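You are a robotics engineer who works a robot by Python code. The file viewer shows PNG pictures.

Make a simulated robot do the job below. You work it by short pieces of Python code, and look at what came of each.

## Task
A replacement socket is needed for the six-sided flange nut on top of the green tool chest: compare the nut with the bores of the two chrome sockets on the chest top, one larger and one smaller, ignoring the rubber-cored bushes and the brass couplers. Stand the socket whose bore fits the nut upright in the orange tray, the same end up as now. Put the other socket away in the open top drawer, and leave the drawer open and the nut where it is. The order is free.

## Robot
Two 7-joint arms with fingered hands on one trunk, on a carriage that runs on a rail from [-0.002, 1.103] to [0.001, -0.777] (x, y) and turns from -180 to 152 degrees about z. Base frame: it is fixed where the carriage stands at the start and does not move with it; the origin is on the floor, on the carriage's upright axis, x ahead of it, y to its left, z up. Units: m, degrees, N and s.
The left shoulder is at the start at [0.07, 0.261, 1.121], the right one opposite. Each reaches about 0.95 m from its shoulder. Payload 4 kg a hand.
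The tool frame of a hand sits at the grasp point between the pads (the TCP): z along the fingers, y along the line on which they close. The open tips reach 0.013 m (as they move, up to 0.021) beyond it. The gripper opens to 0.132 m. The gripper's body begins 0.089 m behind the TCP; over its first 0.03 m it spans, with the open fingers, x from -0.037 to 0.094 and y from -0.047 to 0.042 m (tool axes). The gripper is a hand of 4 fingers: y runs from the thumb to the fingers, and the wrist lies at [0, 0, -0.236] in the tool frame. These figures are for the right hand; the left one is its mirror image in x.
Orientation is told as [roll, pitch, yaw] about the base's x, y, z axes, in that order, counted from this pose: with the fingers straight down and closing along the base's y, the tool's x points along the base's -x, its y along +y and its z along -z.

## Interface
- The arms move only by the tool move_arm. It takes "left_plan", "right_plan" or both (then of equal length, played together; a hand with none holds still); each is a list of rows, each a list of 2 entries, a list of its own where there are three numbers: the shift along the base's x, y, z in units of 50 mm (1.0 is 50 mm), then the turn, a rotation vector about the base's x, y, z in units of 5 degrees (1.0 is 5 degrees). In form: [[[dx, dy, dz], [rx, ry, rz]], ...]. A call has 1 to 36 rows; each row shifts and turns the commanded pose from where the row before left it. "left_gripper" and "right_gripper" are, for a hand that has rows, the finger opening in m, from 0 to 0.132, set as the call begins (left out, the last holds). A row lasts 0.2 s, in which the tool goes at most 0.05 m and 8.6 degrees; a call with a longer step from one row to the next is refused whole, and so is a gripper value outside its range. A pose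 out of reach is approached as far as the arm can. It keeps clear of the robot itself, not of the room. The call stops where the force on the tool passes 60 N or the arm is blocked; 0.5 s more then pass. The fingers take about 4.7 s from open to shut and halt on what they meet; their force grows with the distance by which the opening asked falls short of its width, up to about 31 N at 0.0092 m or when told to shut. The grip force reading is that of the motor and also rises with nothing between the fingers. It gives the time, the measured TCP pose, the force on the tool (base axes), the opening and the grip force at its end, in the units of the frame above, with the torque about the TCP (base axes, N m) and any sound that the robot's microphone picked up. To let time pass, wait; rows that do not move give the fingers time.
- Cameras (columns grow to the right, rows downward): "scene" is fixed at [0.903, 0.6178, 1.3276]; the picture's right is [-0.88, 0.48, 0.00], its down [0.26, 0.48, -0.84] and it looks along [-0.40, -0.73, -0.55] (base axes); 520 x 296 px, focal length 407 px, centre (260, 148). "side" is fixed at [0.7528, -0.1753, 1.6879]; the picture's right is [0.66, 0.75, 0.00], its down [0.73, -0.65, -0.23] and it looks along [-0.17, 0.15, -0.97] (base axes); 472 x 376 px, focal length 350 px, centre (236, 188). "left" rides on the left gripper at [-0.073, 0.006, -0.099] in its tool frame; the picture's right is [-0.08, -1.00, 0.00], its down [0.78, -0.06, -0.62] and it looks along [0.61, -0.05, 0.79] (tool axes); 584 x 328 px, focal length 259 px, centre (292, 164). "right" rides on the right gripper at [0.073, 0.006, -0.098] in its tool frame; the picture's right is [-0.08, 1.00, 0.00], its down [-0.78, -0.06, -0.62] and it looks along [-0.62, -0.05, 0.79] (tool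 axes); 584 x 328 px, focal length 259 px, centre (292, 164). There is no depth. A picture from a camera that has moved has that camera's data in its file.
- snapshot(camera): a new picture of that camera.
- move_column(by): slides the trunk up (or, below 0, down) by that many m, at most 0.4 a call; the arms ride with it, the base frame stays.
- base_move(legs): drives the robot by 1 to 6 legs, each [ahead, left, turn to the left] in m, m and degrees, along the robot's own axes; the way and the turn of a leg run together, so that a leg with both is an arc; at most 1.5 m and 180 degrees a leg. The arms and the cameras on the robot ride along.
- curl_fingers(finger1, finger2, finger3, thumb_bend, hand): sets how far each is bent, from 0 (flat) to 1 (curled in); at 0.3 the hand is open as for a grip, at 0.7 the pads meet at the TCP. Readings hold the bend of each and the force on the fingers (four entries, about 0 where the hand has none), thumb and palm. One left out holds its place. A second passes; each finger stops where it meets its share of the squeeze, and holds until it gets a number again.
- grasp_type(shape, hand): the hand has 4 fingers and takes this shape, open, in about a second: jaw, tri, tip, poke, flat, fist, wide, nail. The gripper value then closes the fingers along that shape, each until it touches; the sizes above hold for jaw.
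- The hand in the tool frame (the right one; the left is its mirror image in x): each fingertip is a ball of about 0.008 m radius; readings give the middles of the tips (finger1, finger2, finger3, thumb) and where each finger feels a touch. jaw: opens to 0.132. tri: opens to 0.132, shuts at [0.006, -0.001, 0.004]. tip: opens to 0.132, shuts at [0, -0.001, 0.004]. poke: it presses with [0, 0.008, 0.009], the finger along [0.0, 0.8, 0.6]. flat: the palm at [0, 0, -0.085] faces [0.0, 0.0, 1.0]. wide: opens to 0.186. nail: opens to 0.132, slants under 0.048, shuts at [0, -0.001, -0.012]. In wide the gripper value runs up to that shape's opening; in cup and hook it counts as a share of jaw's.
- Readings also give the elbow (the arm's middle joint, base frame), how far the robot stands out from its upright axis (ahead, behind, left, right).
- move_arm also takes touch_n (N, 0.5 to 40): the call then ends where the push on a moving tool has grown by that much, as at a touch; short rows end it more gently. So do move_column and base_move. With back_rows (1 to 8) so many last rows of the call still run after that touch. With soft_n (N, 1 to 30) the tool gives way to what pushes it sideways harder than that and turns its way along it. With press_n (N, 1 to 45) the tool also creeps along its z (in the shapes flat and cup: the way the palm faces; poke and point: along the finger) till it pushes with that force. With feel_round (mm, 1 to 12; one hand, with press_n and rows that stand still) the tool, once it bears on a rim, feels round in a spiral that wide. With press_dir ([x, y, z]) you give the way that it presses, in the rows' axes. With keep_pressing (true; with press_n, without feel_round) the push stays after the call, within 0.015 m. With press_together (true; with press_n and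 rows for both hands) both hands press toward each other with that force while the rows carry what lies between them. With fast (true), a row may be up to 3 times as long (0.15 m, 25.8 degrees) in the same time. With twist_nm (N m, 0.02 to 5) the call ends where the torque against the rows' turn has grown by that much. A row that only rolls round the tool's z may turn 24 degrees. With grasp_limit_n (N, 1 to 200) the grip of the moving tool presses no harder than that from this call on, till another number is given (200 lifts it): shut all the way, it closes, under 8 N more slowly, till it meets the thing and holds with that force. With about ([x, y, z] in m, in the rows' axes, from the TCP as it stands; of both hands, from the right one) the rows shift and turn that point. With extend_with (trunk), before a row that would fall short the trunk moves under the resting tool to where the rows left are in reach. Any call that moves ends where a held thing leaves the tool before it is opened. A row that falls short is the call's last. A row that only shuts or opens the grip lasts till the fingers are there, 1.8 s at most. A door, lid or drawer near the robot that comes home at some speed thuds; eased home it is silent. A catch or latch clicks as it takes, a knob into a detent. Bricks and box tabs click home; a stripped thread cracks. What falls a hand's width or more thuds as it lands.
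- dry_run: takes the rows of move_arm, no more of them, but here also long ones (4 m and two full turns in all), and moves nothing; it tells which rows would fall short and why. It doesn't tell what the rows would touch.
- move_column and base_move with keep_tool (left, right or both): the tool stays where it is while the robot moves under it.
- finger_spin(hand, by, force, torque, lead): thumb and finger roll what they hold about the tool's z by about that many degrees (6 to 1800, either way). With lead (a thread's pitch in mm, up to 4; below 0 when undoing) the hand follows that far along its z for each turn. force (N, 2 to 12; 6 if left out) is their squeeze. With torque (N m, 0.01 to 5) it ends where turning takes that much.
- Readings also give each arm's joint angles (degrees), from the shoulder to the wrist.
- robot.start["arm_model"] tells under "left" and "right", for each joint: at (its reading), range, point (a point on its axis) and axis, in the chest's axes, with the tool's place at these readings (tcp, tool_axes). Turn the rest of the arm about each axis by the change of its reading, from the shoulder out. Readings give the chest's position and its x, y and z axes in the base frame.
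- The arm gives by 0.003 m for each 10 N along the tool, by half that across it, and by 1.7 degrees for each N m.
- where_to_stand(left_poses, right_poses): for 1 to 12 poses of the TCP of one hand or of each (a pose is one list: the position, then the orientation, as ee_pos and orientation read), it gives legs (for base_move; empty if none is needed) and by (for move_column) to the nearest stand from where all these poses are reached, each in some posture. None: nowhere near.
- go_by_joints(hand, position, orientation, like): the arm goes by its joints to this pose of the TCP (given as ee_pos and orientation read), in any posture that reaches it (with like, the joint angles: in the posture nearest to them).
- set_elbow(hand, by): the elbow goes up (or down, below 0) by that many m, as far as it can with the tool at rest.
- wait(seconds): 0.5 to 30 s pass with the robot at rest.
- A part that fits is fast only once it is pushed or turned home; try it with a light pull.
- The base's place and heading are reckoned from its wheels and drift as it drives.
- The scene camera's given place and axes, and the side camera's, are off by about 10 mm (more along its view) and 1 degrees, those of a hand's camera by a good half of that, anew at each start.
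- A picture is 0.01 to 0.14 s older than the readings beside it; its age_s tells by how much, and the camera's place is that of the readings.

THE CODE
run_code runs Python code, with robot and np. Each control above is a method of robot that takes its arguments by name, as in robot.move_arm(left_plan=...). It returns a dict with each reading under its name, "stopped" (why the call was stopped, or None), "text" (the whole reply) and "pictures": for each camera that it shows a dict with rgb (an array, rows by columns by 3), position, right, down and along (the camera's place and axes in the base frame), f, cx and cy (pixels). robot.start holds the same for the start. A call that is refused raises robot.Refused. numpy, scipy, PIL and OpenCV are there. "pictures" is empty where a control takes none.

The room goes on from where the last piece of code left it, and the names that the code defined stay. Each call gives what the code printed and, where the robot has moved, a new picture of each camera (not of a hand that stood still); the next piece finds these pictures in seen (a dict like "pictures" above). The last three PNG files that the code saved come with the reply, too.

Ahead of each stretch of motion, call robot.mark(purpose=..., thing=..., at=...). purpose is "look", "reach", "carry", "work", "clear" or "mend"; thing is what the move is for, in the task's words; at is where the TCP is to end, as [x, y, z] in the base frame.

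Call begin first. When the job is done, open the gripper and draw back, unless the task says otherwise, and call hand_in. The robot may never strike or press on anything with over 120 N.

Request:
begin()

```text
The code runs in /workdir/runs/start0.
clock: 0.0
left_ee_pos: [0.5956, 0.31, 1.0199]
left_orientation: [0.0, 0.0, 0.1]
left_contact_force: [0.1, 0.6, 0.2]
left_torque: [0.01, -0.02, -0.03]
left_grip_width: 0.1318
left_gripper_force: 0.1
left_shape: jaw
left_bend: [0.3, 0.3, 0.3, 0.3]
left_finger forces: [0.0, 0.0, 0.1, 0.1, 0.0, 0.0]
left_fingertips: [[-0.023, 0.0734, 0.0048], [0.0001, 0.0749, 0.0045], [0.0232, 0.0736, 0.0042], [-0.0001, -0.0763, 0.0041]]
left_joint angles: [103.1, 46.9, -89.2, 78.6, -83.2, 101.9, -57.5]
left_elbow: [0.3411, 0.5096, 1.1806]
right_ee_pos: [0.4675, -0.2306, 1.0329]
right_orientation: [0.1, 0.0, -0.1]
right_contact_force: [0.0, -0.3, -0.2]
right_torque: [-0.02, -0.02, 0.03]
right_grip_width: 0.1319
right_gripper_force: 0.1
right_shape: jaw
right_bend: [0.3, 0.3, 0.3, 0.3]
right_finger forces: [0.1, 0.1, 0.0, 0.1, 0.1, 0.1]
right_fingertips: [[0.0224, 0.0737, 0.0053], [-0.0001, 0.0746, 0.0049], [-0.0228, 0.0739, 0.0061], [-0.0003, -0.0749, 0.0036]]
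right_joint angles: [111.4, 49.5, -94.3, 105.8, -73.3, 97.6, 147.0]
right_elbow: [0.3169, -0.5263, 1.2152]
trunk travel left (down, up): [-0.598, 0.342]
robot x, y, heading: [0.0017, -0.0036, -0.1]
stands out: [0.695, 0.219, 1.313, 0.987]
chest position: [0.0008, -0.0001, 1.1207]
chest axes: [[1.0, 0.0, 0.0], [0.0, 1.0, 0.0], [0.0, 0.0, 1.0]]
at 0 s; pictures: scene, right, left, side
```

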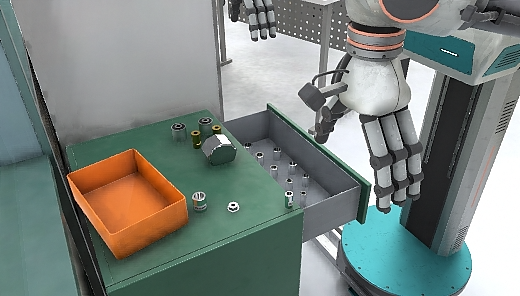

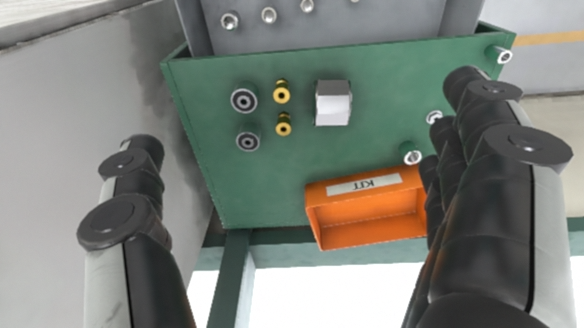

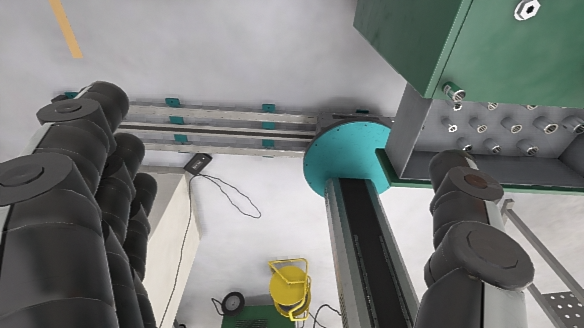

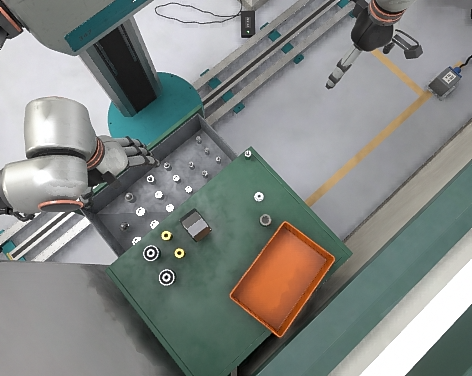

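```python
from PIL import Image
import cv2, json
P=robot.start['pictures']
for k,v in P.items():
    print(k,{a:(b if a!='rgb' else b.shape) for a,b in v.items()})
print(robot.start.keys())
print(robot.start['arm_model'])
def up(pic,name,box=None,s=3):
    im=Image.fromarray(np.asarray(pic['rgb']).astype('uint8'))
    if box: im=im.crop(box)
    im=im.resize((im.width*s,im.height*s),Image.BICUBIC); im.save(name)
up(P['scene'],'a.png',(50,80,390,290),4)
up(P['side'],'b.png',(70,100,370,376),4)
up(P['right'],'c.png',(150,0,550,260),3)
```

```text
scene {'position': array([0.903 , 0.6178, 1.3276]), 'right': array([-0.8762,  0.4819,  0.    ]), 'down': array([ 0.2647,  0.4813, -0.8356]), 'along': array([-0.4027, -0.7322, -0.5493]), 'f': 406.6, 'cx': 260.0, 'cy': 148.0, 'age_s': 0.105, 'rgb': (296, 520, 3)}
right {'position': array([ 0.3948, -0.2268,  1.1316]), 'right': array([7.850e-02, 9.969e-01, 2.000e-04]), 'down': array([ 0.7837, -0.0619,  0.6181]), 'along': array([ 0.6162, -0.0484, -0.7861]), 'f': 259.1, 'cx': 292.0, 'cy': 164.0, 'age_s': 0.123, 'rgb': (328, 584, 3)}
left {'position': array([0.6688, 0.3153, 1.118 ]), 'right': array([ 7.900e-02, -9.969e-01,  9.000e-04]), 'down': array([-0.7855, -0.0616,  0.6157]), 'along': array([-0.6138, -0.0493, -0.788 ]), 'f': 259.1, 'cx': 292.0, 'cy': 164.0, 'age_s': 0.101, 'rgb': (328, 584, 3)}
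side {'position': array([ 0.7528, -0.1753,  1.6879]), 'right': array([0.6631, 0.7485, 0.    ]), 'down': array([ 0.7282, -0.6451, -0.2314]), 'along': array([-0.1732,  0.1535, -0.9729]), 'f': 349.5, 'cx': 236.0, 'cy': 188.0, 'age_s': 0.099, 'rgb': (376, 472, 3)}
dict_keys(['stopped', 'text', 'clock', 'left_ee_pos', 'left_orientation', 'left_contact_force', 'left_torque', 'left_grip_width', 'left_gripper_force', 'left_shape', 'left_bend', 'left_finger forces', 'left_fingertips', 'left_joint angles', 'left_elbow', 'right_ee_pos', 'right_orientation', 'right_contact_force', 'right_torque', 'right_grip_width', 'right_gripper_force', 'right_shape', 'right_bend', 'right_finger forces', 'right_fingertips', 'right_joint angles', 'right_elbow', 'trunk travel left (down, up)', 'robot x, y, heading', 'stands out', 'chest position', 'chest axes', 'pictures', 'arm_model'])
{'left': {'at': [103.06, 46.9, -89.17, 78.55, -83.19, 101.88, -57.48], 'range': [[-66.0, 170.0], [-23.0, 147.0], [-147.0, 147.0], [2.0, 144.0], [-164.0, 164.0], [-115.0, 115.0], [-172.0, 172.0]], 'point': [[0.07, 0.1879, 0.0], [0.07, 0.261, 0.0], [0.1444, 0.3426, 0.0173], [0.3402, 0.5117, 0.0631], [0.4436, 0.4829, 0.0885], [0.5944, 0.3103, 0.1349], [0.5944, 0.3103, 0.0799]], 'axis': [[0.0, -1.0, 0.0], [-0.2259, 0.0, 0.9741], [-0.6656, -0.7302, -0.1544], [0.2362, -0.0098, -0.9717], [-0.826, 0.5247, -0.2061], [0.5362, 0.8441, -0.0003], [-0.0001, 0.0004, 1.0]], 'slides': [False, False, False, False, False, False, False], 'tcp': [0.5944, 0.3102, -0.1015], 'tool_axes': [[-1.0, -0.0015, -0.0001], [-0.0015, 1.0, -0.0004], [0.0001, -0.0004, -1.0]]}, 'right': {'at': [111.43, 49.49, -94.34, 105.83, -73.32, 97.64, 147.04], 'range': [[-66.0, 170.0], [-23.0, 147.0], [-147.0, 147.0], [2.0, 144.0], [-164.0, 164.0], [-115.0, 115.0],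 [-172.0, 172.0]], 'point': [[0.07, -0.1879, 0.0], [0.07, -0.261, 0.0], [0.1376, -0.346, 0.0265], [0.3183, -0.524, 0.0949], [0.3999, -0.4536, 0.118], [0.4671, -0.2317, 0.1481], [0.4671, -0.2316, 0.0931]], 'axis': [[0.0, -1.0, 0.0], [0.3654, 0.0, -0.9308], [0.6046, -0.7603, 0.2374], [-0.3108, 0.0492, 0.9492], [0.5406, 0.8306, 0.134], [-0.8381, 0.5455, -0.0003], [0.0008, 0.0007, -1.0]], 'slides': [False, False, False, False, False, False, False], 'tcp': [0.4673, -0.2315, -0.0883], 'tool_axes': [[-1.0, 0.0017, -0.0008], [0.0017, 1.0, 0.0007], [0.0008, 0.0007, -1.0]]}}
at 0 s; pictures: a.png, b.png, c.png
```

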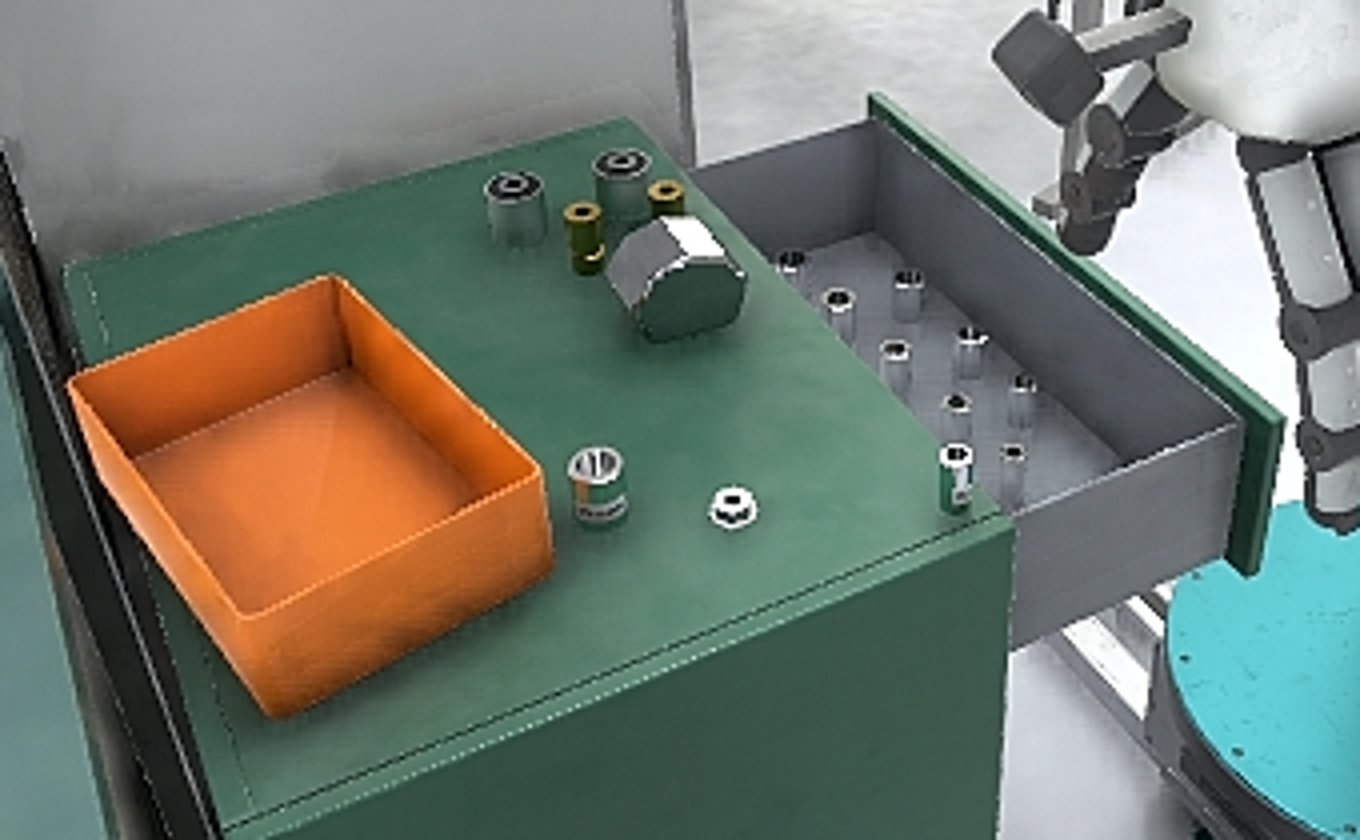

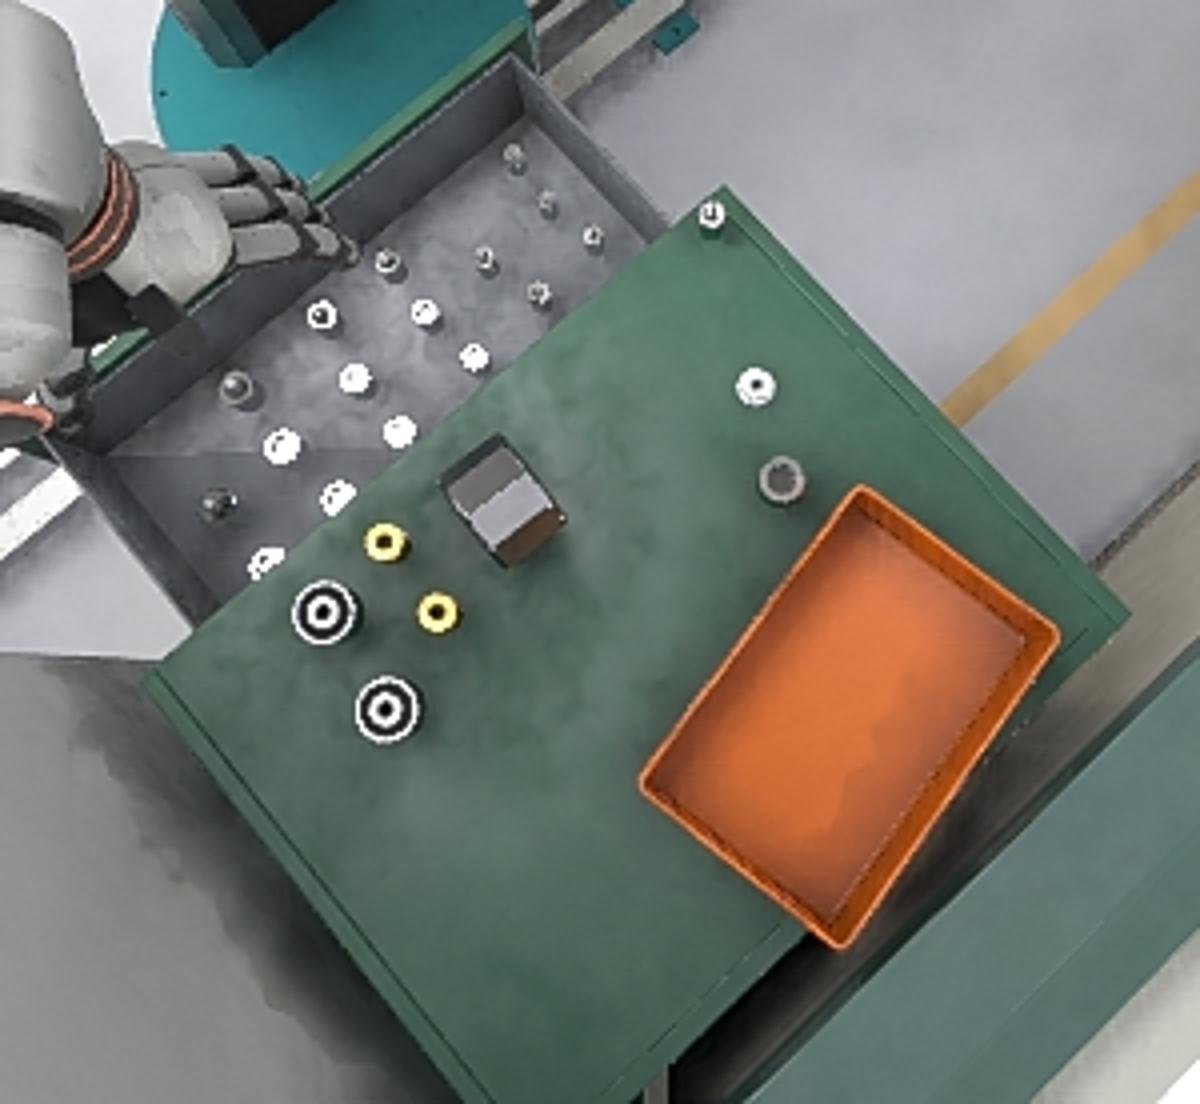

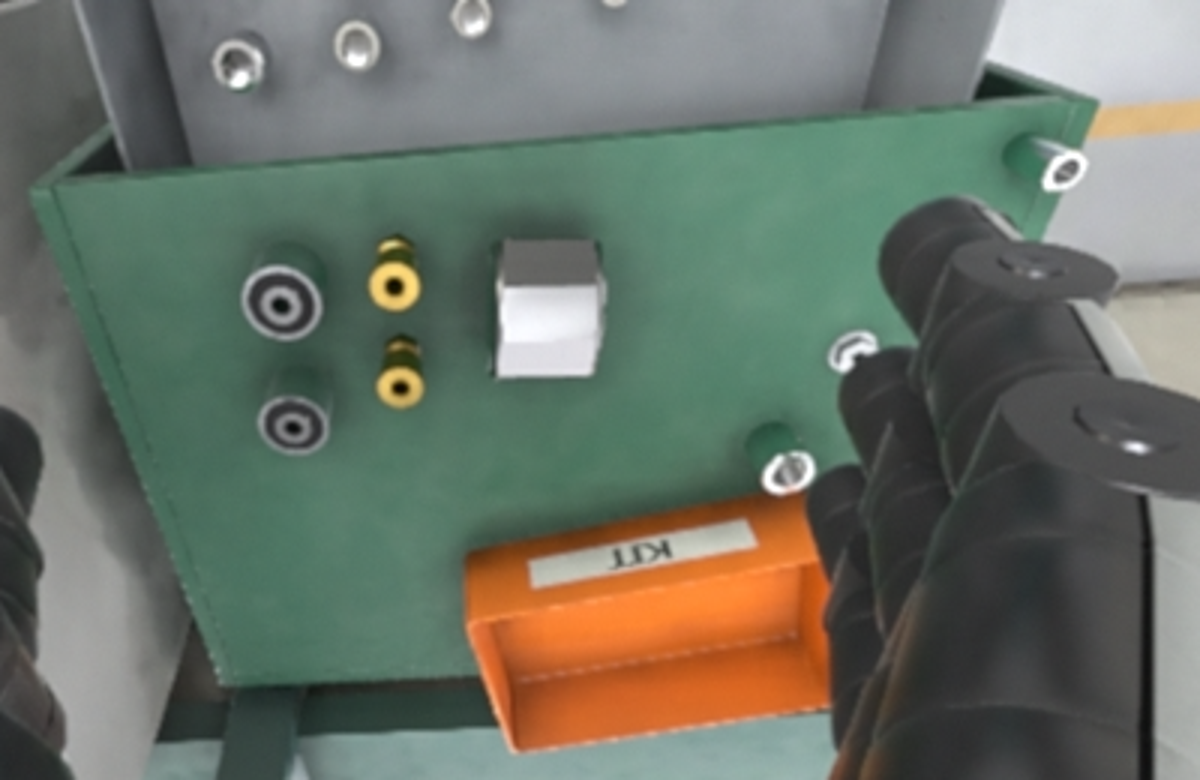

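```python
def avg(cam,n=8):
    acc=None
    for i in range(n):
        r=robot.snapshot(camera=cam); p=r['pictures'][cam]
        a=np.asarray(p['rgb']).astype(float)
        acc=a if acc is None else acc+a
    p=dict(p); p['rgb']=acc/n
    return p
A={c:avg(c) for c in ['scene','side','left','right']}
def crop(pic,c,h=20,s=12):
    im=Image.fromarray(np.clip(np.asarray(pic['rgb']),0,255).astype('uint8'))
    x,y=int(c[0]),int(c[1])
    return im.crop((x-h,y-h,x+h,y+h)).resize((2*h*s,2*h*s),Image.BICUBIC)
def sheet(items,name,cols=3):
    w=items[0].width
    rows=(len(items)+cols-1)//cols
    S=Image.new('RGB',(w*cols,w*rows))
    for i,im in enumerate(items): S.paste(im,((i%cols)*w,(i//cols)*w))
    S.save(name)
sheet([crop(A['scene'],c) for c in [(199,201),(233,207),(289,199)]]+[crop(A['side'],c) for c in [(265,220),(259,196),(248,154)]],'a.png')
sheet([crop(A['right'],c) for c in [(411,154),(434,117),(500,55)]]+[crop(A['left'],c) for c in [(527,20),(455,95),(485,130)]],'b.png')
up(A['left'],'c.png',(340,0,584,210),5)
```

```text
at 0 s; pictures: a.png, b.png, c.png
```

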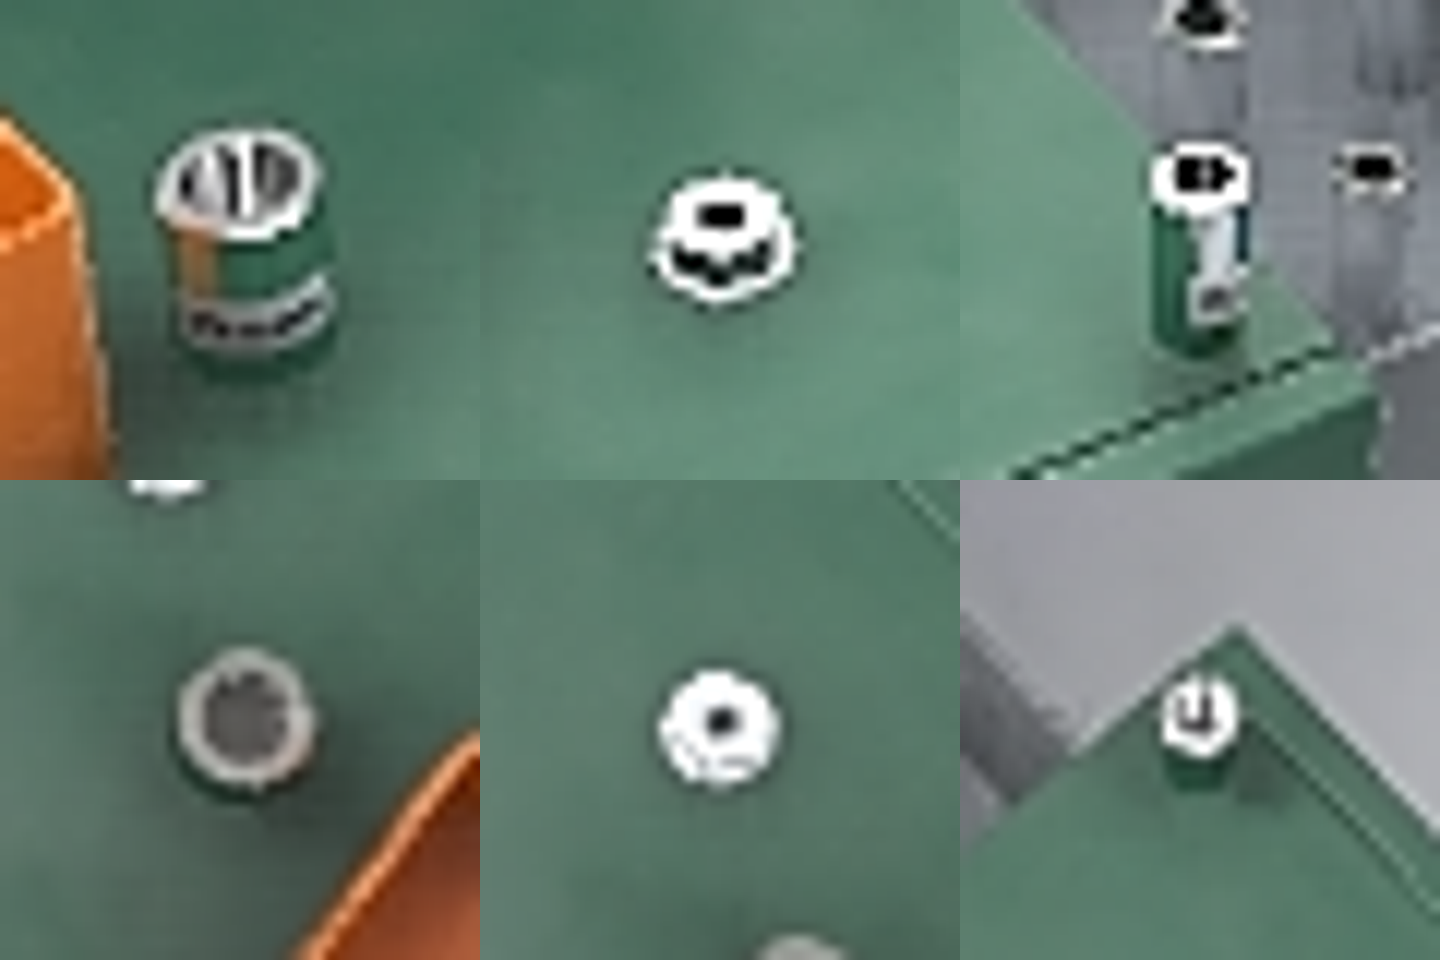

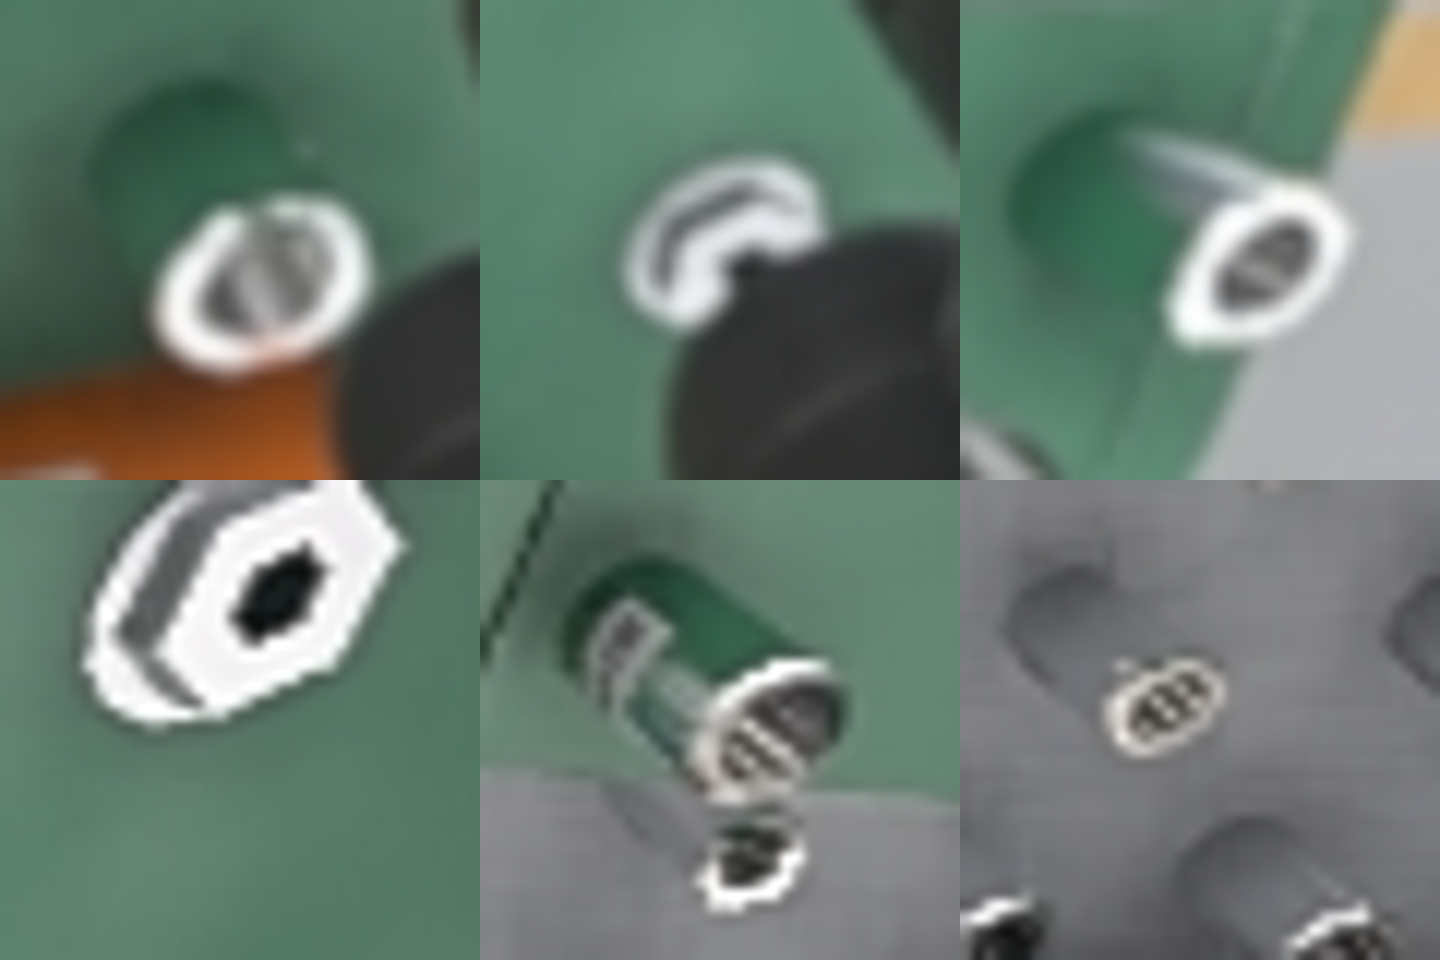

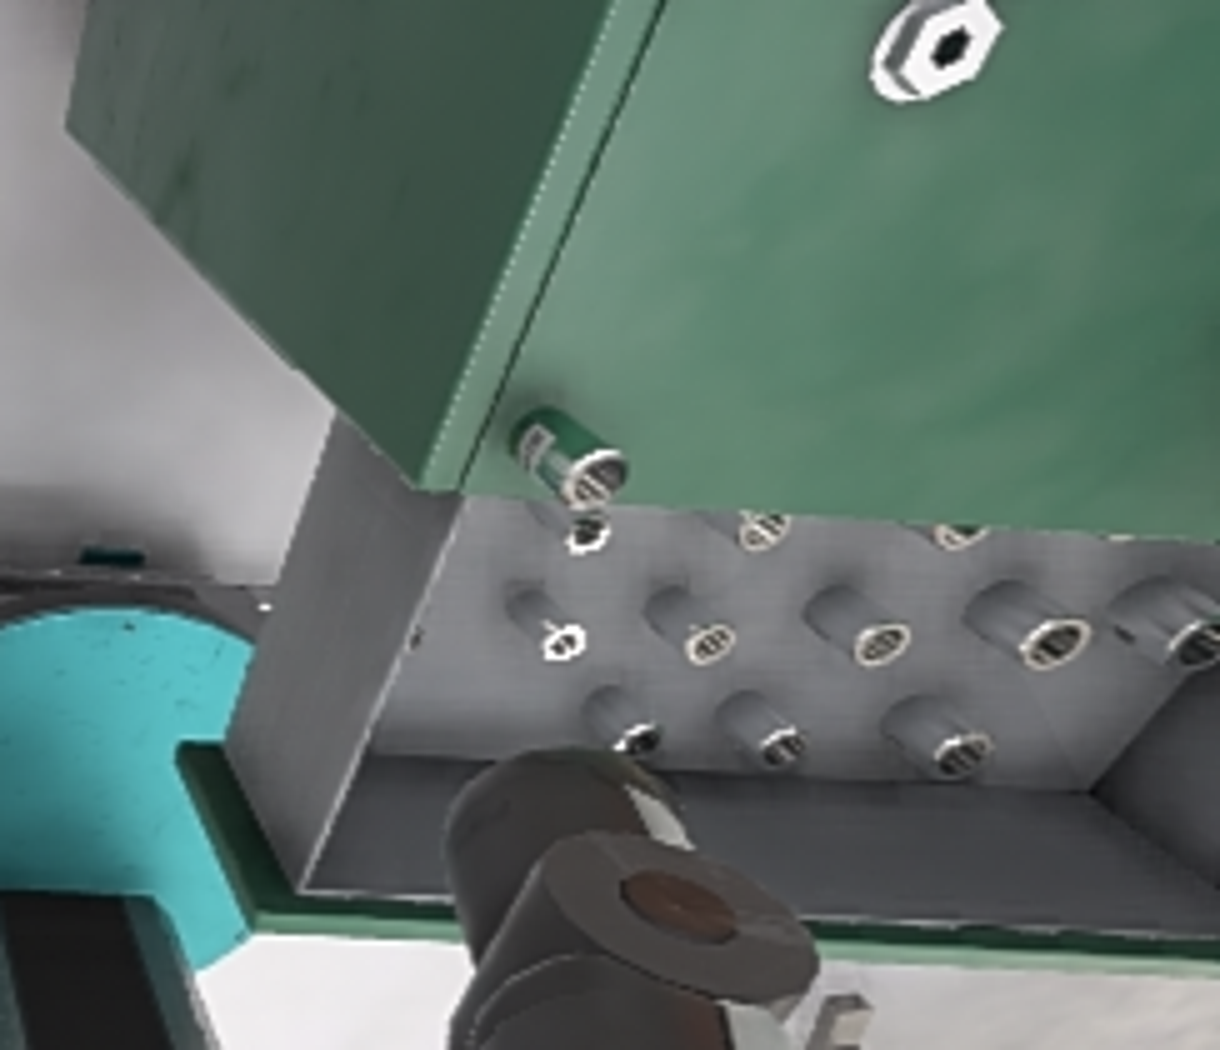

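```python
from scipy.optimize import least_squares
from scipy.spatial.transform import Rotation as Rot
def camM(p,d=None):
    R=np.array([p['right'],p['down'],p['along']],float).T
    U,_,Vt=np.linalg.svd(R); R=U@Vt
    t=np.array(p['position'],float)
    if d is not None:
        t=t+R@d[:3]; R=R@Rot.from_rotvec(d[3:]).as_matrix()
    return R,t,p['f'],p['cx'],p['cy']
def proj(M,X):
    R,t,f,cx,cy=M; q=(np.asarray(X)-t)@R
    return np.stack([cx+f*q[...,0]/q[...,2],cy+f*q[...,1]/q[...,2]],-1)
def ray(M,uv):
    R,t,f,cx,cy=M; d=R@np.array([(uv[0]-cx)/f,(uv[1]-cy)/f,1]); return t,d/np.linalg.norm(d)
def onz(M,uv,z):
    t,d=ray(M,uv); return t+d*(z-t[2])/d[2]
def tri(obs):
    Aa=np.zeros((3,3));b=np.zeros(3)
    for M,uv in obs:
        t,d=ray(M,uv); Q=np.eye(3)-np.outer(d,d); Aa+=Q;b+=Q@t
    return np.linalg.solve(Aa,b)
OBS={
'L':{'scene':(198.83,196.17),'side':(265.4,219.6),'right':(412.9,157.7)},
'N':{'scene':(233.2,204.9),'side':(259,196),'left':(530.3,9.6)},
'S':{'scene':(289.2,193.7),'side':(247.9,153.4),'right':(505.1,57.1),'left':(459.2,95.8)},
'c1':{'scene':(304,211.3),'side':(251.1,146.1),'right':(516.3,33.3),'left':(423,97.6)},
'c2':{'scene':(206.8,109.3),'side':(105.3,270),'right':(160,63.3)},
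'c3':{'scene':(65.8,146.5),'right':(223.3,228.7)},
'b1':{'scene':(205.5,120.75),'side':(151,253),'right':(244,101)},
'b2':{'scene':(178.5,126.25),'side':(166.5,277.25),'right':(247.7,141.7)},
'k1':{'scene':(216.5,127.5),'side':(166,235.5),'right':(281.3,95.3)},
'k2':{'scene':(195.5,132.75),'side':(179.25,252.75),'right':(283.3,129)},
't1':{'scene':(133.25,149),'side':(230,296.3),'right':(306,208.3)},
't2':{'scene':(185,196.5),'side':(285.5,221.3)},
't3':{'scene':(111.5,235),'side':(335,258.5)},
't4':{'scene':(67,175.3),'side':(280.3,337.5),'right':(321.3,251)},
'd1':{'scene':(50+1240/4,80+423/4),'side':(70+512/4,100+55/4),'left':(340+301/5,889/5)},
'd2':{'scene':(50+873/4,80+118/4),'side':(70+50/4,100+440/4)},
'df2':{'scene':(50+875/4,80+232/4),'left':(340+1092/5,792/5),'side':(70+108/4,100+456/4)},
}
VIEWS={c:(c,A[c]) for c in A}
def BA(OBS,VIEWS,verbose=True):
    cams=['scene','side','left','right']; names=list(OBS)
    X0=np.array([tri([(camM(VIEWS[v][1]),uv) for v,uv in OBS[n].items()]) for n in names])
    def res(x):
        D=x[:24].reshape(4,6); X=x[24:].reshape(-1,3); r=[]
        Ms={v:camM(p,D[cams.index(c)]) for v,(c,p) in VIEWS.items()}
        for i,n in enumerate(names):
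            for v,uv in OBS[n].items():
                r+=list((proj(Ms[v],X[i])-uv)/(0.8 if n[0] in 'ctd' else 0.4))
        for i,c in enumerate(cams):
            k=1 if i<2 else 0.55
            r+=list(D[i]/(k*np.array([.006,.006,.01,.01,.01,.01])))
        ix=lambda n:names.index(n)
        for a,b in [('c1','c2'),('c1','c3'),('b1','b2'),('k1','k2'),('t1','t2'),('t1','t3'),('t1','t4'),('d1','d2')]:
            r.append((X[ix(a),2]-X[ix(b),2])/0.001)
        return np.array(r)
    s=least_squares(res,np.r_[np.zeros(24),X0.ravel()])
    D=s.x[:24].reshape(4,6); X=s.x[24:].reshape(-1,3)
    cov=np.linalg.inv(s.jac.T@s.jac); sd=np.sqrt(np.diag(cov))[24:].reshape(-1,3)
    if verbose:
        print('cost',s.cost,len(s.fun)); print(np.round(D,4))
        for n,x,e in zip(names,X,sd): print(n,np.round(x,4),np.round(e,4))
    return dict(zip(cams,D)),dict(zip(names,X))
D,X=BA(OBS,VIEWS)
M={c:camM(A[c],D[c]) for c in A}
for n in OBS:
    print(n,{v:np.round(proj(M[v],X[n])-uv,1).tolist() for v,uv in OBS[n].items()})
```

```text
cost 10.704114891456577 130
[[ 0.0014  0.0028 -0.0032 -0.0109 -0.0024  0.0109]
 [ 0.0008 -0.0006 -0.0054  0.0028 -0.0061  0.0009]
 [ 0.0007  0.0006  0.0085 -0.0002 -0.0056  0.0034]
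 [-0.0001  0.0029 -0.0004 -0.0057  0.0009 -0.0028]]
L [ 0.6997 -0.0281  0.7544] [0.003  0.0028 0.0042]
N [0.6368 0.0076 0.7291] [0.003  0.0028 0.0043]
S [0.528  0.0625 0.7556] [0.0029 0.0027 0.0041]
c1 [0.5074 0.0927 0.7186] [0.003  0.0028 0.0044]
c2 [ 0.5098 -0.4428  0.7187] [0.0035 0.005  0.0045]
c3 [ 0.9244 -0.4432  0.7184] [0.0048 0.0055 0.0045]
b1 [ 0.5645 -0.3147  0.7581] [0.0031 0.0038 0.0043]
b2 [ 0.64   -0.323   0.7581] [0.0032 0.0039 0.0043]
k1 [ 0.5567 -0.2556  0.7648] [0.003  0.0034 0.0042]
k2 [ 0.6151 -0.2582  0.7649] [0.0031 0.0035 0.0042]
t1 [ 0.7838 -0.2288  0.7882] [0.0035 0.0036 0.0041]
t2 [7.381e-01 7.000e-04 7.888e-01] [0.0033 0.0031 0.0041]
t3 [0.8905 0.0315 0.7881] [0.0037 0.0032 0.0041]
t4 [ 0.9357 -0.1999  0.7877] [0.0041 0.0036 0.0041]
d1 [0.3094 0.0517 0.6831] [0.0042 0.0033 0.0055]
d2 [ 0.3158 -0.3995  0.6833] [0.0046 0.0053 0.0056]
df2 [ 0.3151 -0.3955  0.578 ] [0.0048 0.0059 0.0072]
L {'scene': [0.2, -0.0], 'side': [0.2, 0.1], 'right': [-0.1, 0.0]}
N {'scene': [-0.1, 0.0], 'side': [0.1, 0.1], 'left': [-0.0, 0.1]}
S {'scene': [-0.1, 0.0], 'side': [0.1, -0.1], 'right': [-0.0, -0.0], 'left': [0.0, 0.0]}
c1 {'scene': [0.2, 0.3], 'side': [-0.5, -0.0], 'right': [0.1, -0.1], 'left': [0.2, -0.3]}
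c2 {'scene': [0.1, 0.2], 'side': [-0.2, 0.1], 'right': [0.1, -0.0]}
c3 {'scene': [0.0, -0.4], 'right': [0.2, 0.1]}
b1 {'scene': [-0.1, -0.0], 'side': [-0.0, -0.0], 'right': [0.0, -0.0]}
b2 {'scene': [0.2, 0.1], 'side': [-0.0, -0.0], 'right': [-0.1, 0.1]}
k1 {'scene': [-0.0, -0.1], 'side': [0.1, 0.0], 'right': [0.0, -0.0]}
k2 {'scene': [0.2, -0.0], 'side': [0.0, 0.2], 'right': [0.0, 0.0]}
t1 {'scene': [-0.3, -0.3], 'side': [0.0, -0.1], 'right': [0.1, -0.2]}
t2 {'scene': [-0.1, 0.9], 'side': [-0.8, 0.1]}
t3 {'scene': [-0.3, -0.0], 'side': [-0.2, -0.4]}
t4 {'scene': [-0.1, -0.5], 'side': [0.2, -0.3], 'right': [-0.1, 0.3]}
d1 {'scene': [0.3, -0.6], 'side': [0.2, -0.1], 'left': [0.0, -0.4]}
d2 {'scene': [-0.7, 0.7], 'side': [-0.4, -0.6]}
df2 {'scene': [-0.5, -0.3], 'left': [-0.3, 0.2], 'side': [0.1, 0.1]}
at 0 s; pictures: none, as the robot has not moved
```

```python
from PIL import ImageDraw
def rect(pic,Mx,c,z,half=0.025,n=400,grid=0.005):
    g=(np.arange(n)+.5)/n*2*half-half
    # picture: up=+x, left=+y
    XX=c[0]-g[:,None]+0*g[None,:]; YY=c[1]-g[None,:]+0*g[:,None]
    uv=proj(Mx,np.stack([XX,YY,np.full_like(XX,z)],-1))
    im=cv2.remap(np.asarray(pic['rgb']).astype(np.float32),(uv[...,0]-.5).astype(np.float32),(uv[...,1]-.5).astype(np.float32),cv2.INTER_CUBIC)
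    im=Image.fromarray(np.clip(im,0,255).astype('uint8')); d=ImageDraw.Draw(im)
    if grid:
        k=int(half/grid)
        for i in range(-k,k+1):
            for j in range(-k,k+1):
                x=n/2+i*grid/half*n/2;y=n/2+j*grid/half*n/2
                d.ellipse((x-1,y-1,x+1,y+1),fill=(255,0,0) if (i or j) else (0,0,255))
    return im
items=[]
for n,cs in [('N',['scene','side','left']),('L',['scene','side','right']),('S',['scene','left','right'])]:
    items+=[rect(A[c],M[c],X[n],X[n][2]) for c in cs]
sheet(items,'a.png')
rect(A['side'],M['side'],(0.5,-0.2),0.615,half=0.3,n=1200,grid=0.05).save('b.png')
rect(A['side'],M['side'],(0.7,-0.15),0.755,half=0.3,n=1200,grid=0.05).save('c.png')
```

```text
at 0 s; pictures: a.png, b.png, c.png
```

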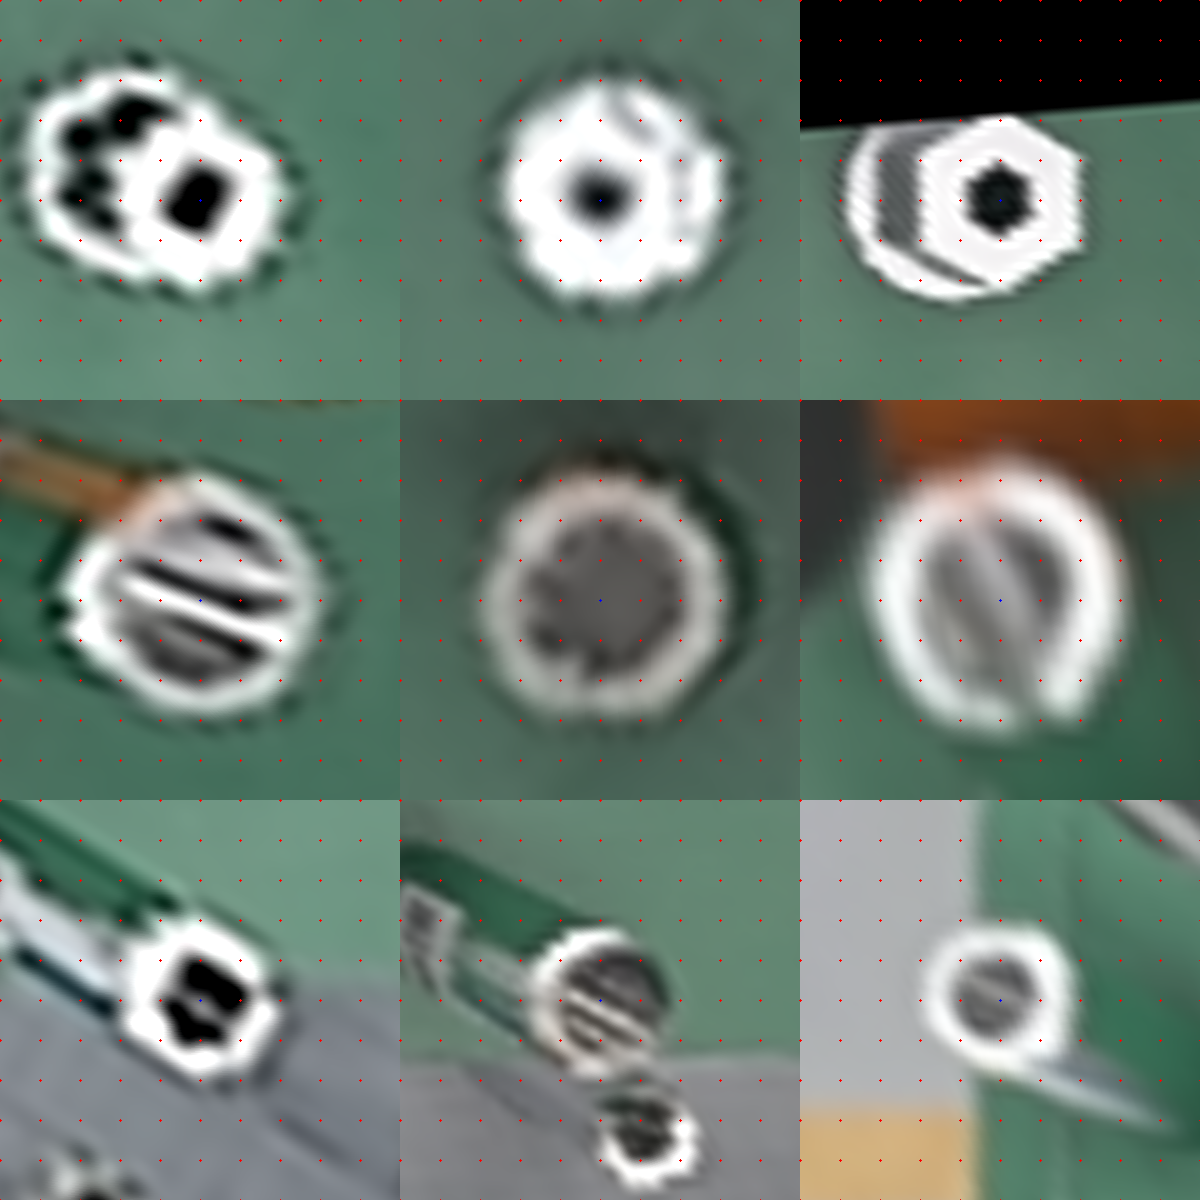

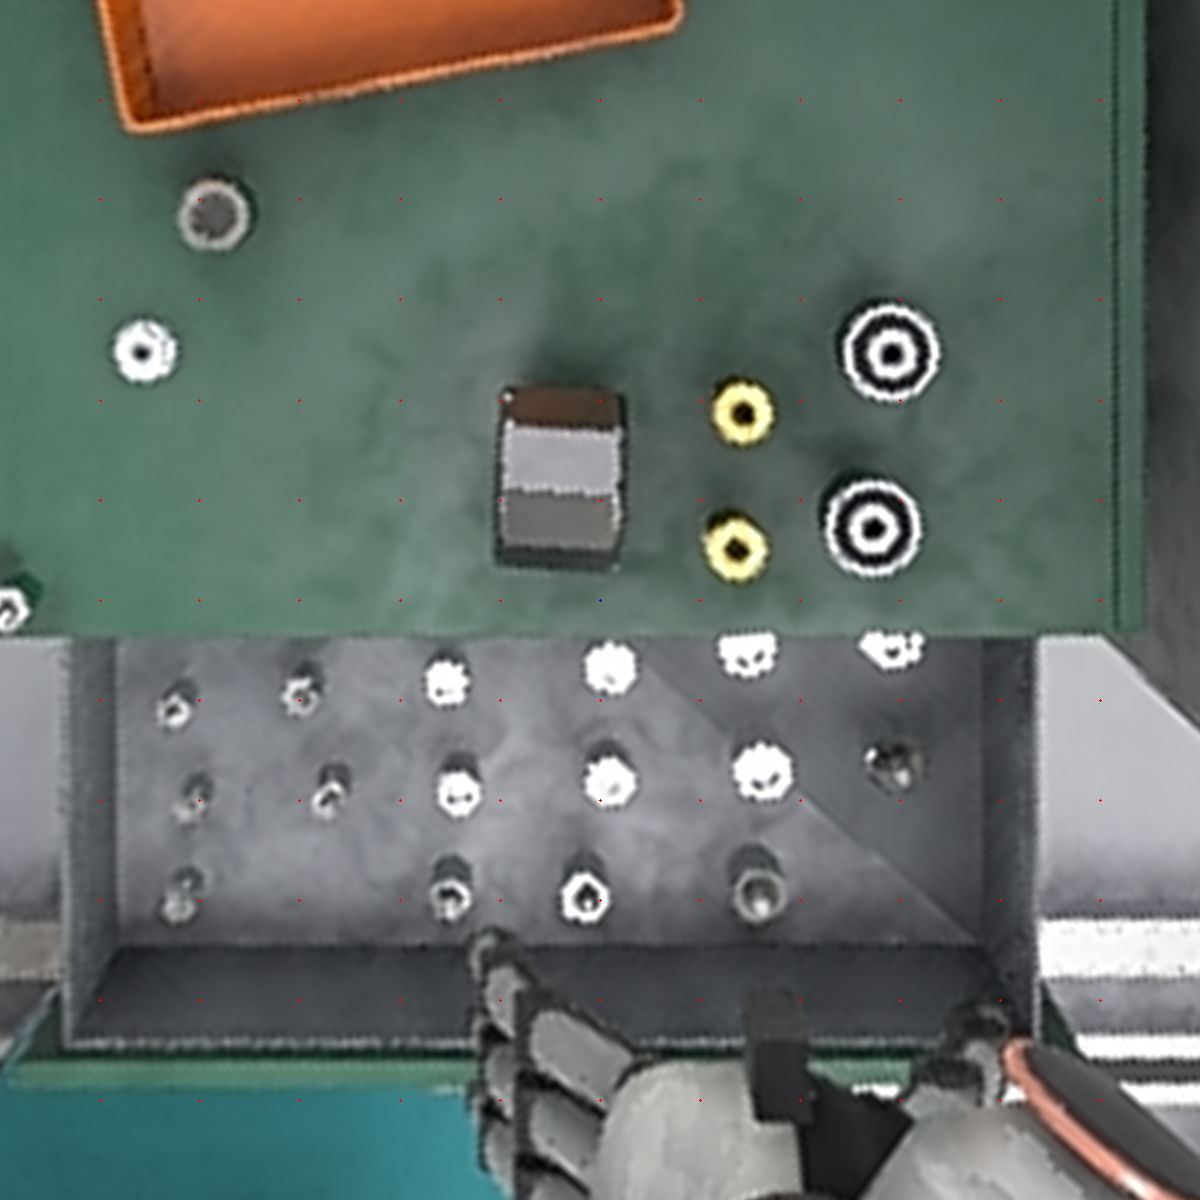

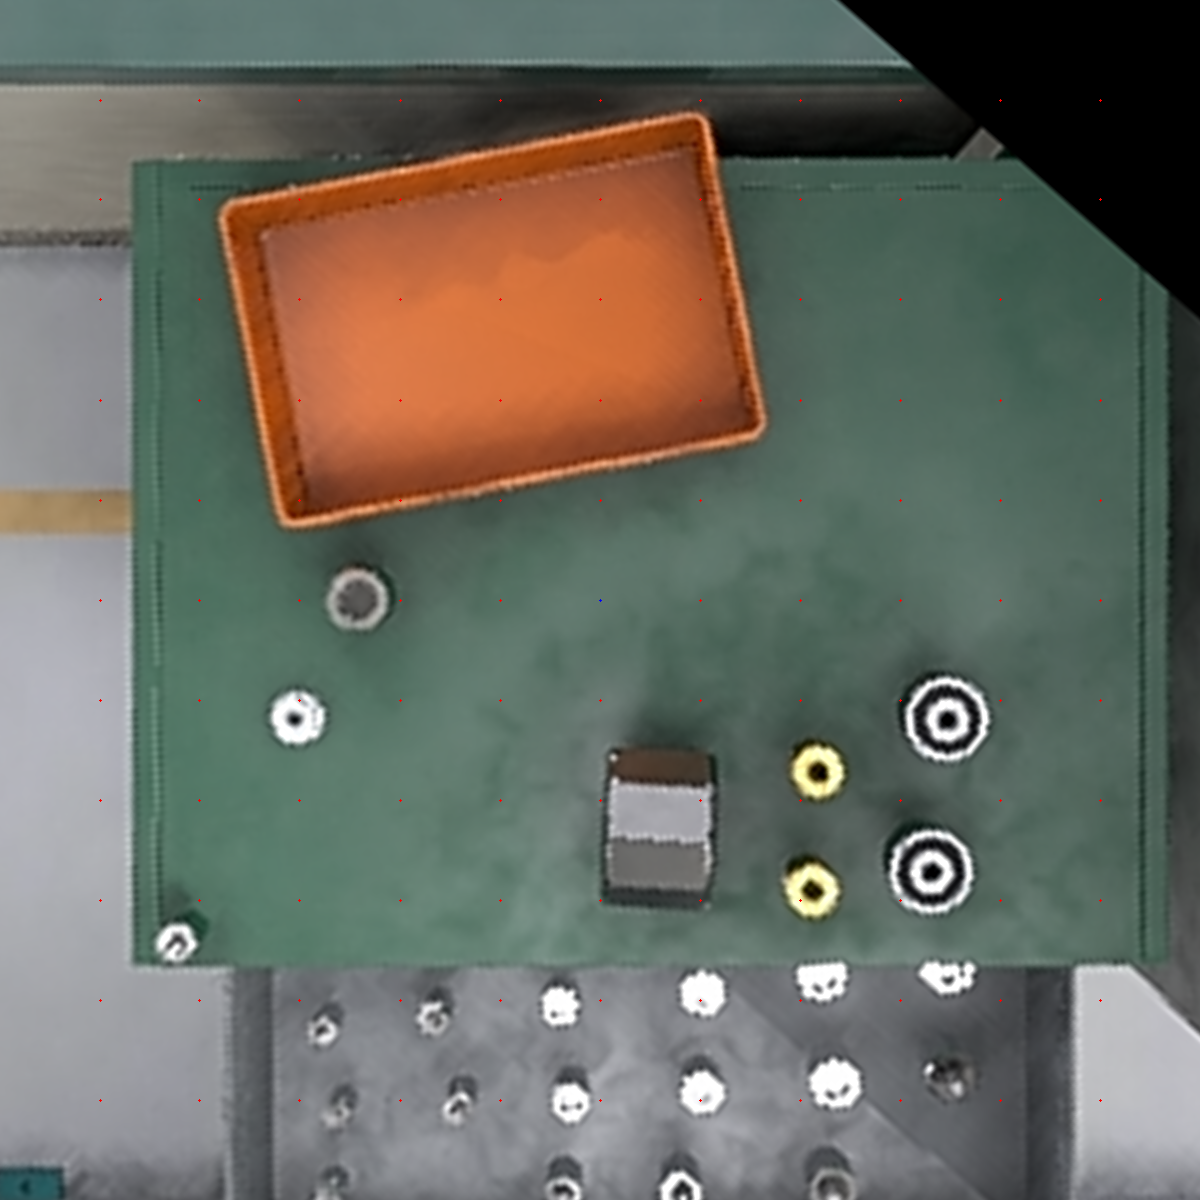

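```python
rp=[(175,710),(299,696),(447,683),(610,668),(190,805),(328,797),(458,793),(609,782),(762,772),(893,767),(179,904),(450,899),(584,897),(760,896)]
DS=[]
lp=[(340+a/5,b/5) for a,b in [(588,533),(763,528),(563,641),(711,644),(882,644),(1056,643),(1198,644),(638,740),(783,746),(963,754)]]
sp=[(50+a/4,80+b/4) for a,b in [(792,260),(838,298),(908,277),(895,350),(970,336),(1022,384),(957,402),(1013,454)]]
for a,b in rp:
    Xp=np.array([0.5-(b-600)/2000,-0.2-(a-600)/2000,0.615]); uv=proj(M['side'],Xp)
    obs=[(M['side'],uv)]
    for c,l in (('left',lp),('scene',sp)):
        q=proj(M[c],Xp); d=[np.linalg.norm(q-u) for u in l]
        if min(d)<5: obs.append((M[c],l[int(np.argmin(d))]))
    Xx=tri(obs) if len(obs)>1 else Xp
    DS.append(Xx); print(len(obs),np.round(Xx,4),[np.round(np.linalg.norm(proj(m,Xx)-u),1) for m,u in obs])
# floor from bases in the left picture
for top,base in [(4,(528,608)),(5,(668,610)),(6,(832,612))]:
    t,d=ray(M['left'],(340+base[0]/5,base[1]/5)); s=np.dot(DS[top][:2]-t[:2],d[:2])/np.dot(d[:2],d[:2]); print('floor',t+s*d)
print(tri([(M['side'],proj(M['side'],[0.5-(947-600)/2000,-0.2-(118-600)/2000,0.615]))]+[(M['side'],proj(M['side'],[0.5-(947-600)/2000,-0.2-(118-600)/2000,0.615])+1e-3)]) if False else onz(M['side'],proj(M['side'],[0.5-(947-600)/2000,-0.2-(118-600)/2000,0.615]),0.578))
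print('front panel top',tri([(M['scene'],(50+1287/4,80+418/4)),(M['left'],(340+250/5,931/5))]))
r=robot.where_to_stand(right_poses=[[0.70,-0.028,0.745,0,0,11],[0.70,-0.028,0.85,0,0,11],[0.835,-0.099,0.85,0,0,11],[0.835,-0.099,0.748,0,0,11]]); print(r['text'])
r=robot.where_to_stand(left_poses=[[0.528,0.0625,0.745,0,0,0],[0.528,0.0625,0.80,0,0,0],[0.365,-0.05,0.8,0,0,0],[0.365,-0.05,0.605,0,0,0]]); print(r['text'])
r=robot.dry_run(left_plan=[[[(0.528-0.5956)/.05,(0.0625-.31)/.05,(0.82-1.02)/.05],[0,0,0]],[[0,0,-1.4],[0,0,0]],[[0,0,0.8],[0,0,0]],[[(0.365-.528)/.05,(-0.05-.0625)/.05,0],[0,0,0]],[[0,0,-3.6],[0,0,0]]]); print(r['text'])
up(A['scene'],'a.png',(280,0,460,230),5)
up(A['side'],'b.png',(310,0,440,110),8)
```

```text
1 [0.445  0.0125 0.615 ] [np.float64(0.0)]
2 [ 0.4498 -0.0487  0.6092] [np.float64(0.2), np.float64(0.3)]
2 [ 0.4559 -0.1231  0.6063] [np.float64(0.1), np.float64(0.1)]
1 [ 0.466 -0.205  0.615] [np.float64(0.0)]
1 [0.3975 0.005  0.615 ] [np.float64(0.0)]
3 [ 0.3983 -0.063   0.6084] [np.float64(0.3), np.float64(0.4), np.float64(0.2)]
3 [ 0.4013 -0.1286  0.6091] [np.float64(0.1), np.float64(0.2), np.float64(0.2)]
3 [ 0.4068 -0.2047  0.6083] [np.float64(0.0), np.float64(0.0), np.float64(0.0)]
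3 [ 0.4125 -0.2815  0.6095] [np.float64(0.1), np.float64(0.5), np.float64(0.3)]
3 [ 0.4158 -0.348   0.6076] [np.float64(0.5), np.float64(0.8), np.float64(0.6)]
1 [0.348  0.0105 0.615 ] [np.float64(0.0)]
3 [ 0.3475 -0.1246  0.6067] [np.float64(0.0), np.float64(0.6), np.float64(0.4)]
3 [ 0.3493 -0.1922  0.6078] [np.float64(0.2), np.float64(0.3), np.float64(0.1)]
3 [ 0.3503 -0.2807  0.6083] [np.float64(0.2), np.float64(0.7), np.float64(0.4)]
floor [ 0.4287031  -0.01707921  0.64056316]
floor [ 0.4283179  -0.08079371  0.63300606]
floor [ 0.43449075 -0.14511219  0.63727521]
[0.31183663 0.04841532 0.578     ]
front panel top [0.29058806 0.0711542  0.69183201]
legs: [[0.0, 0.0, 60.0]]
by: -0.1
legs: []
by: 0.0
every row is in reach
left fingertips at the last pose, as now bent (base frame): [[0.387, 0.024, 0.604], [0.364, 0.024, 0.604], [0.341, 0.024, 0.604], [0.364, -0.126, 0.605]]
at 0 s; pictures: scene, side, a.png, b.png
```

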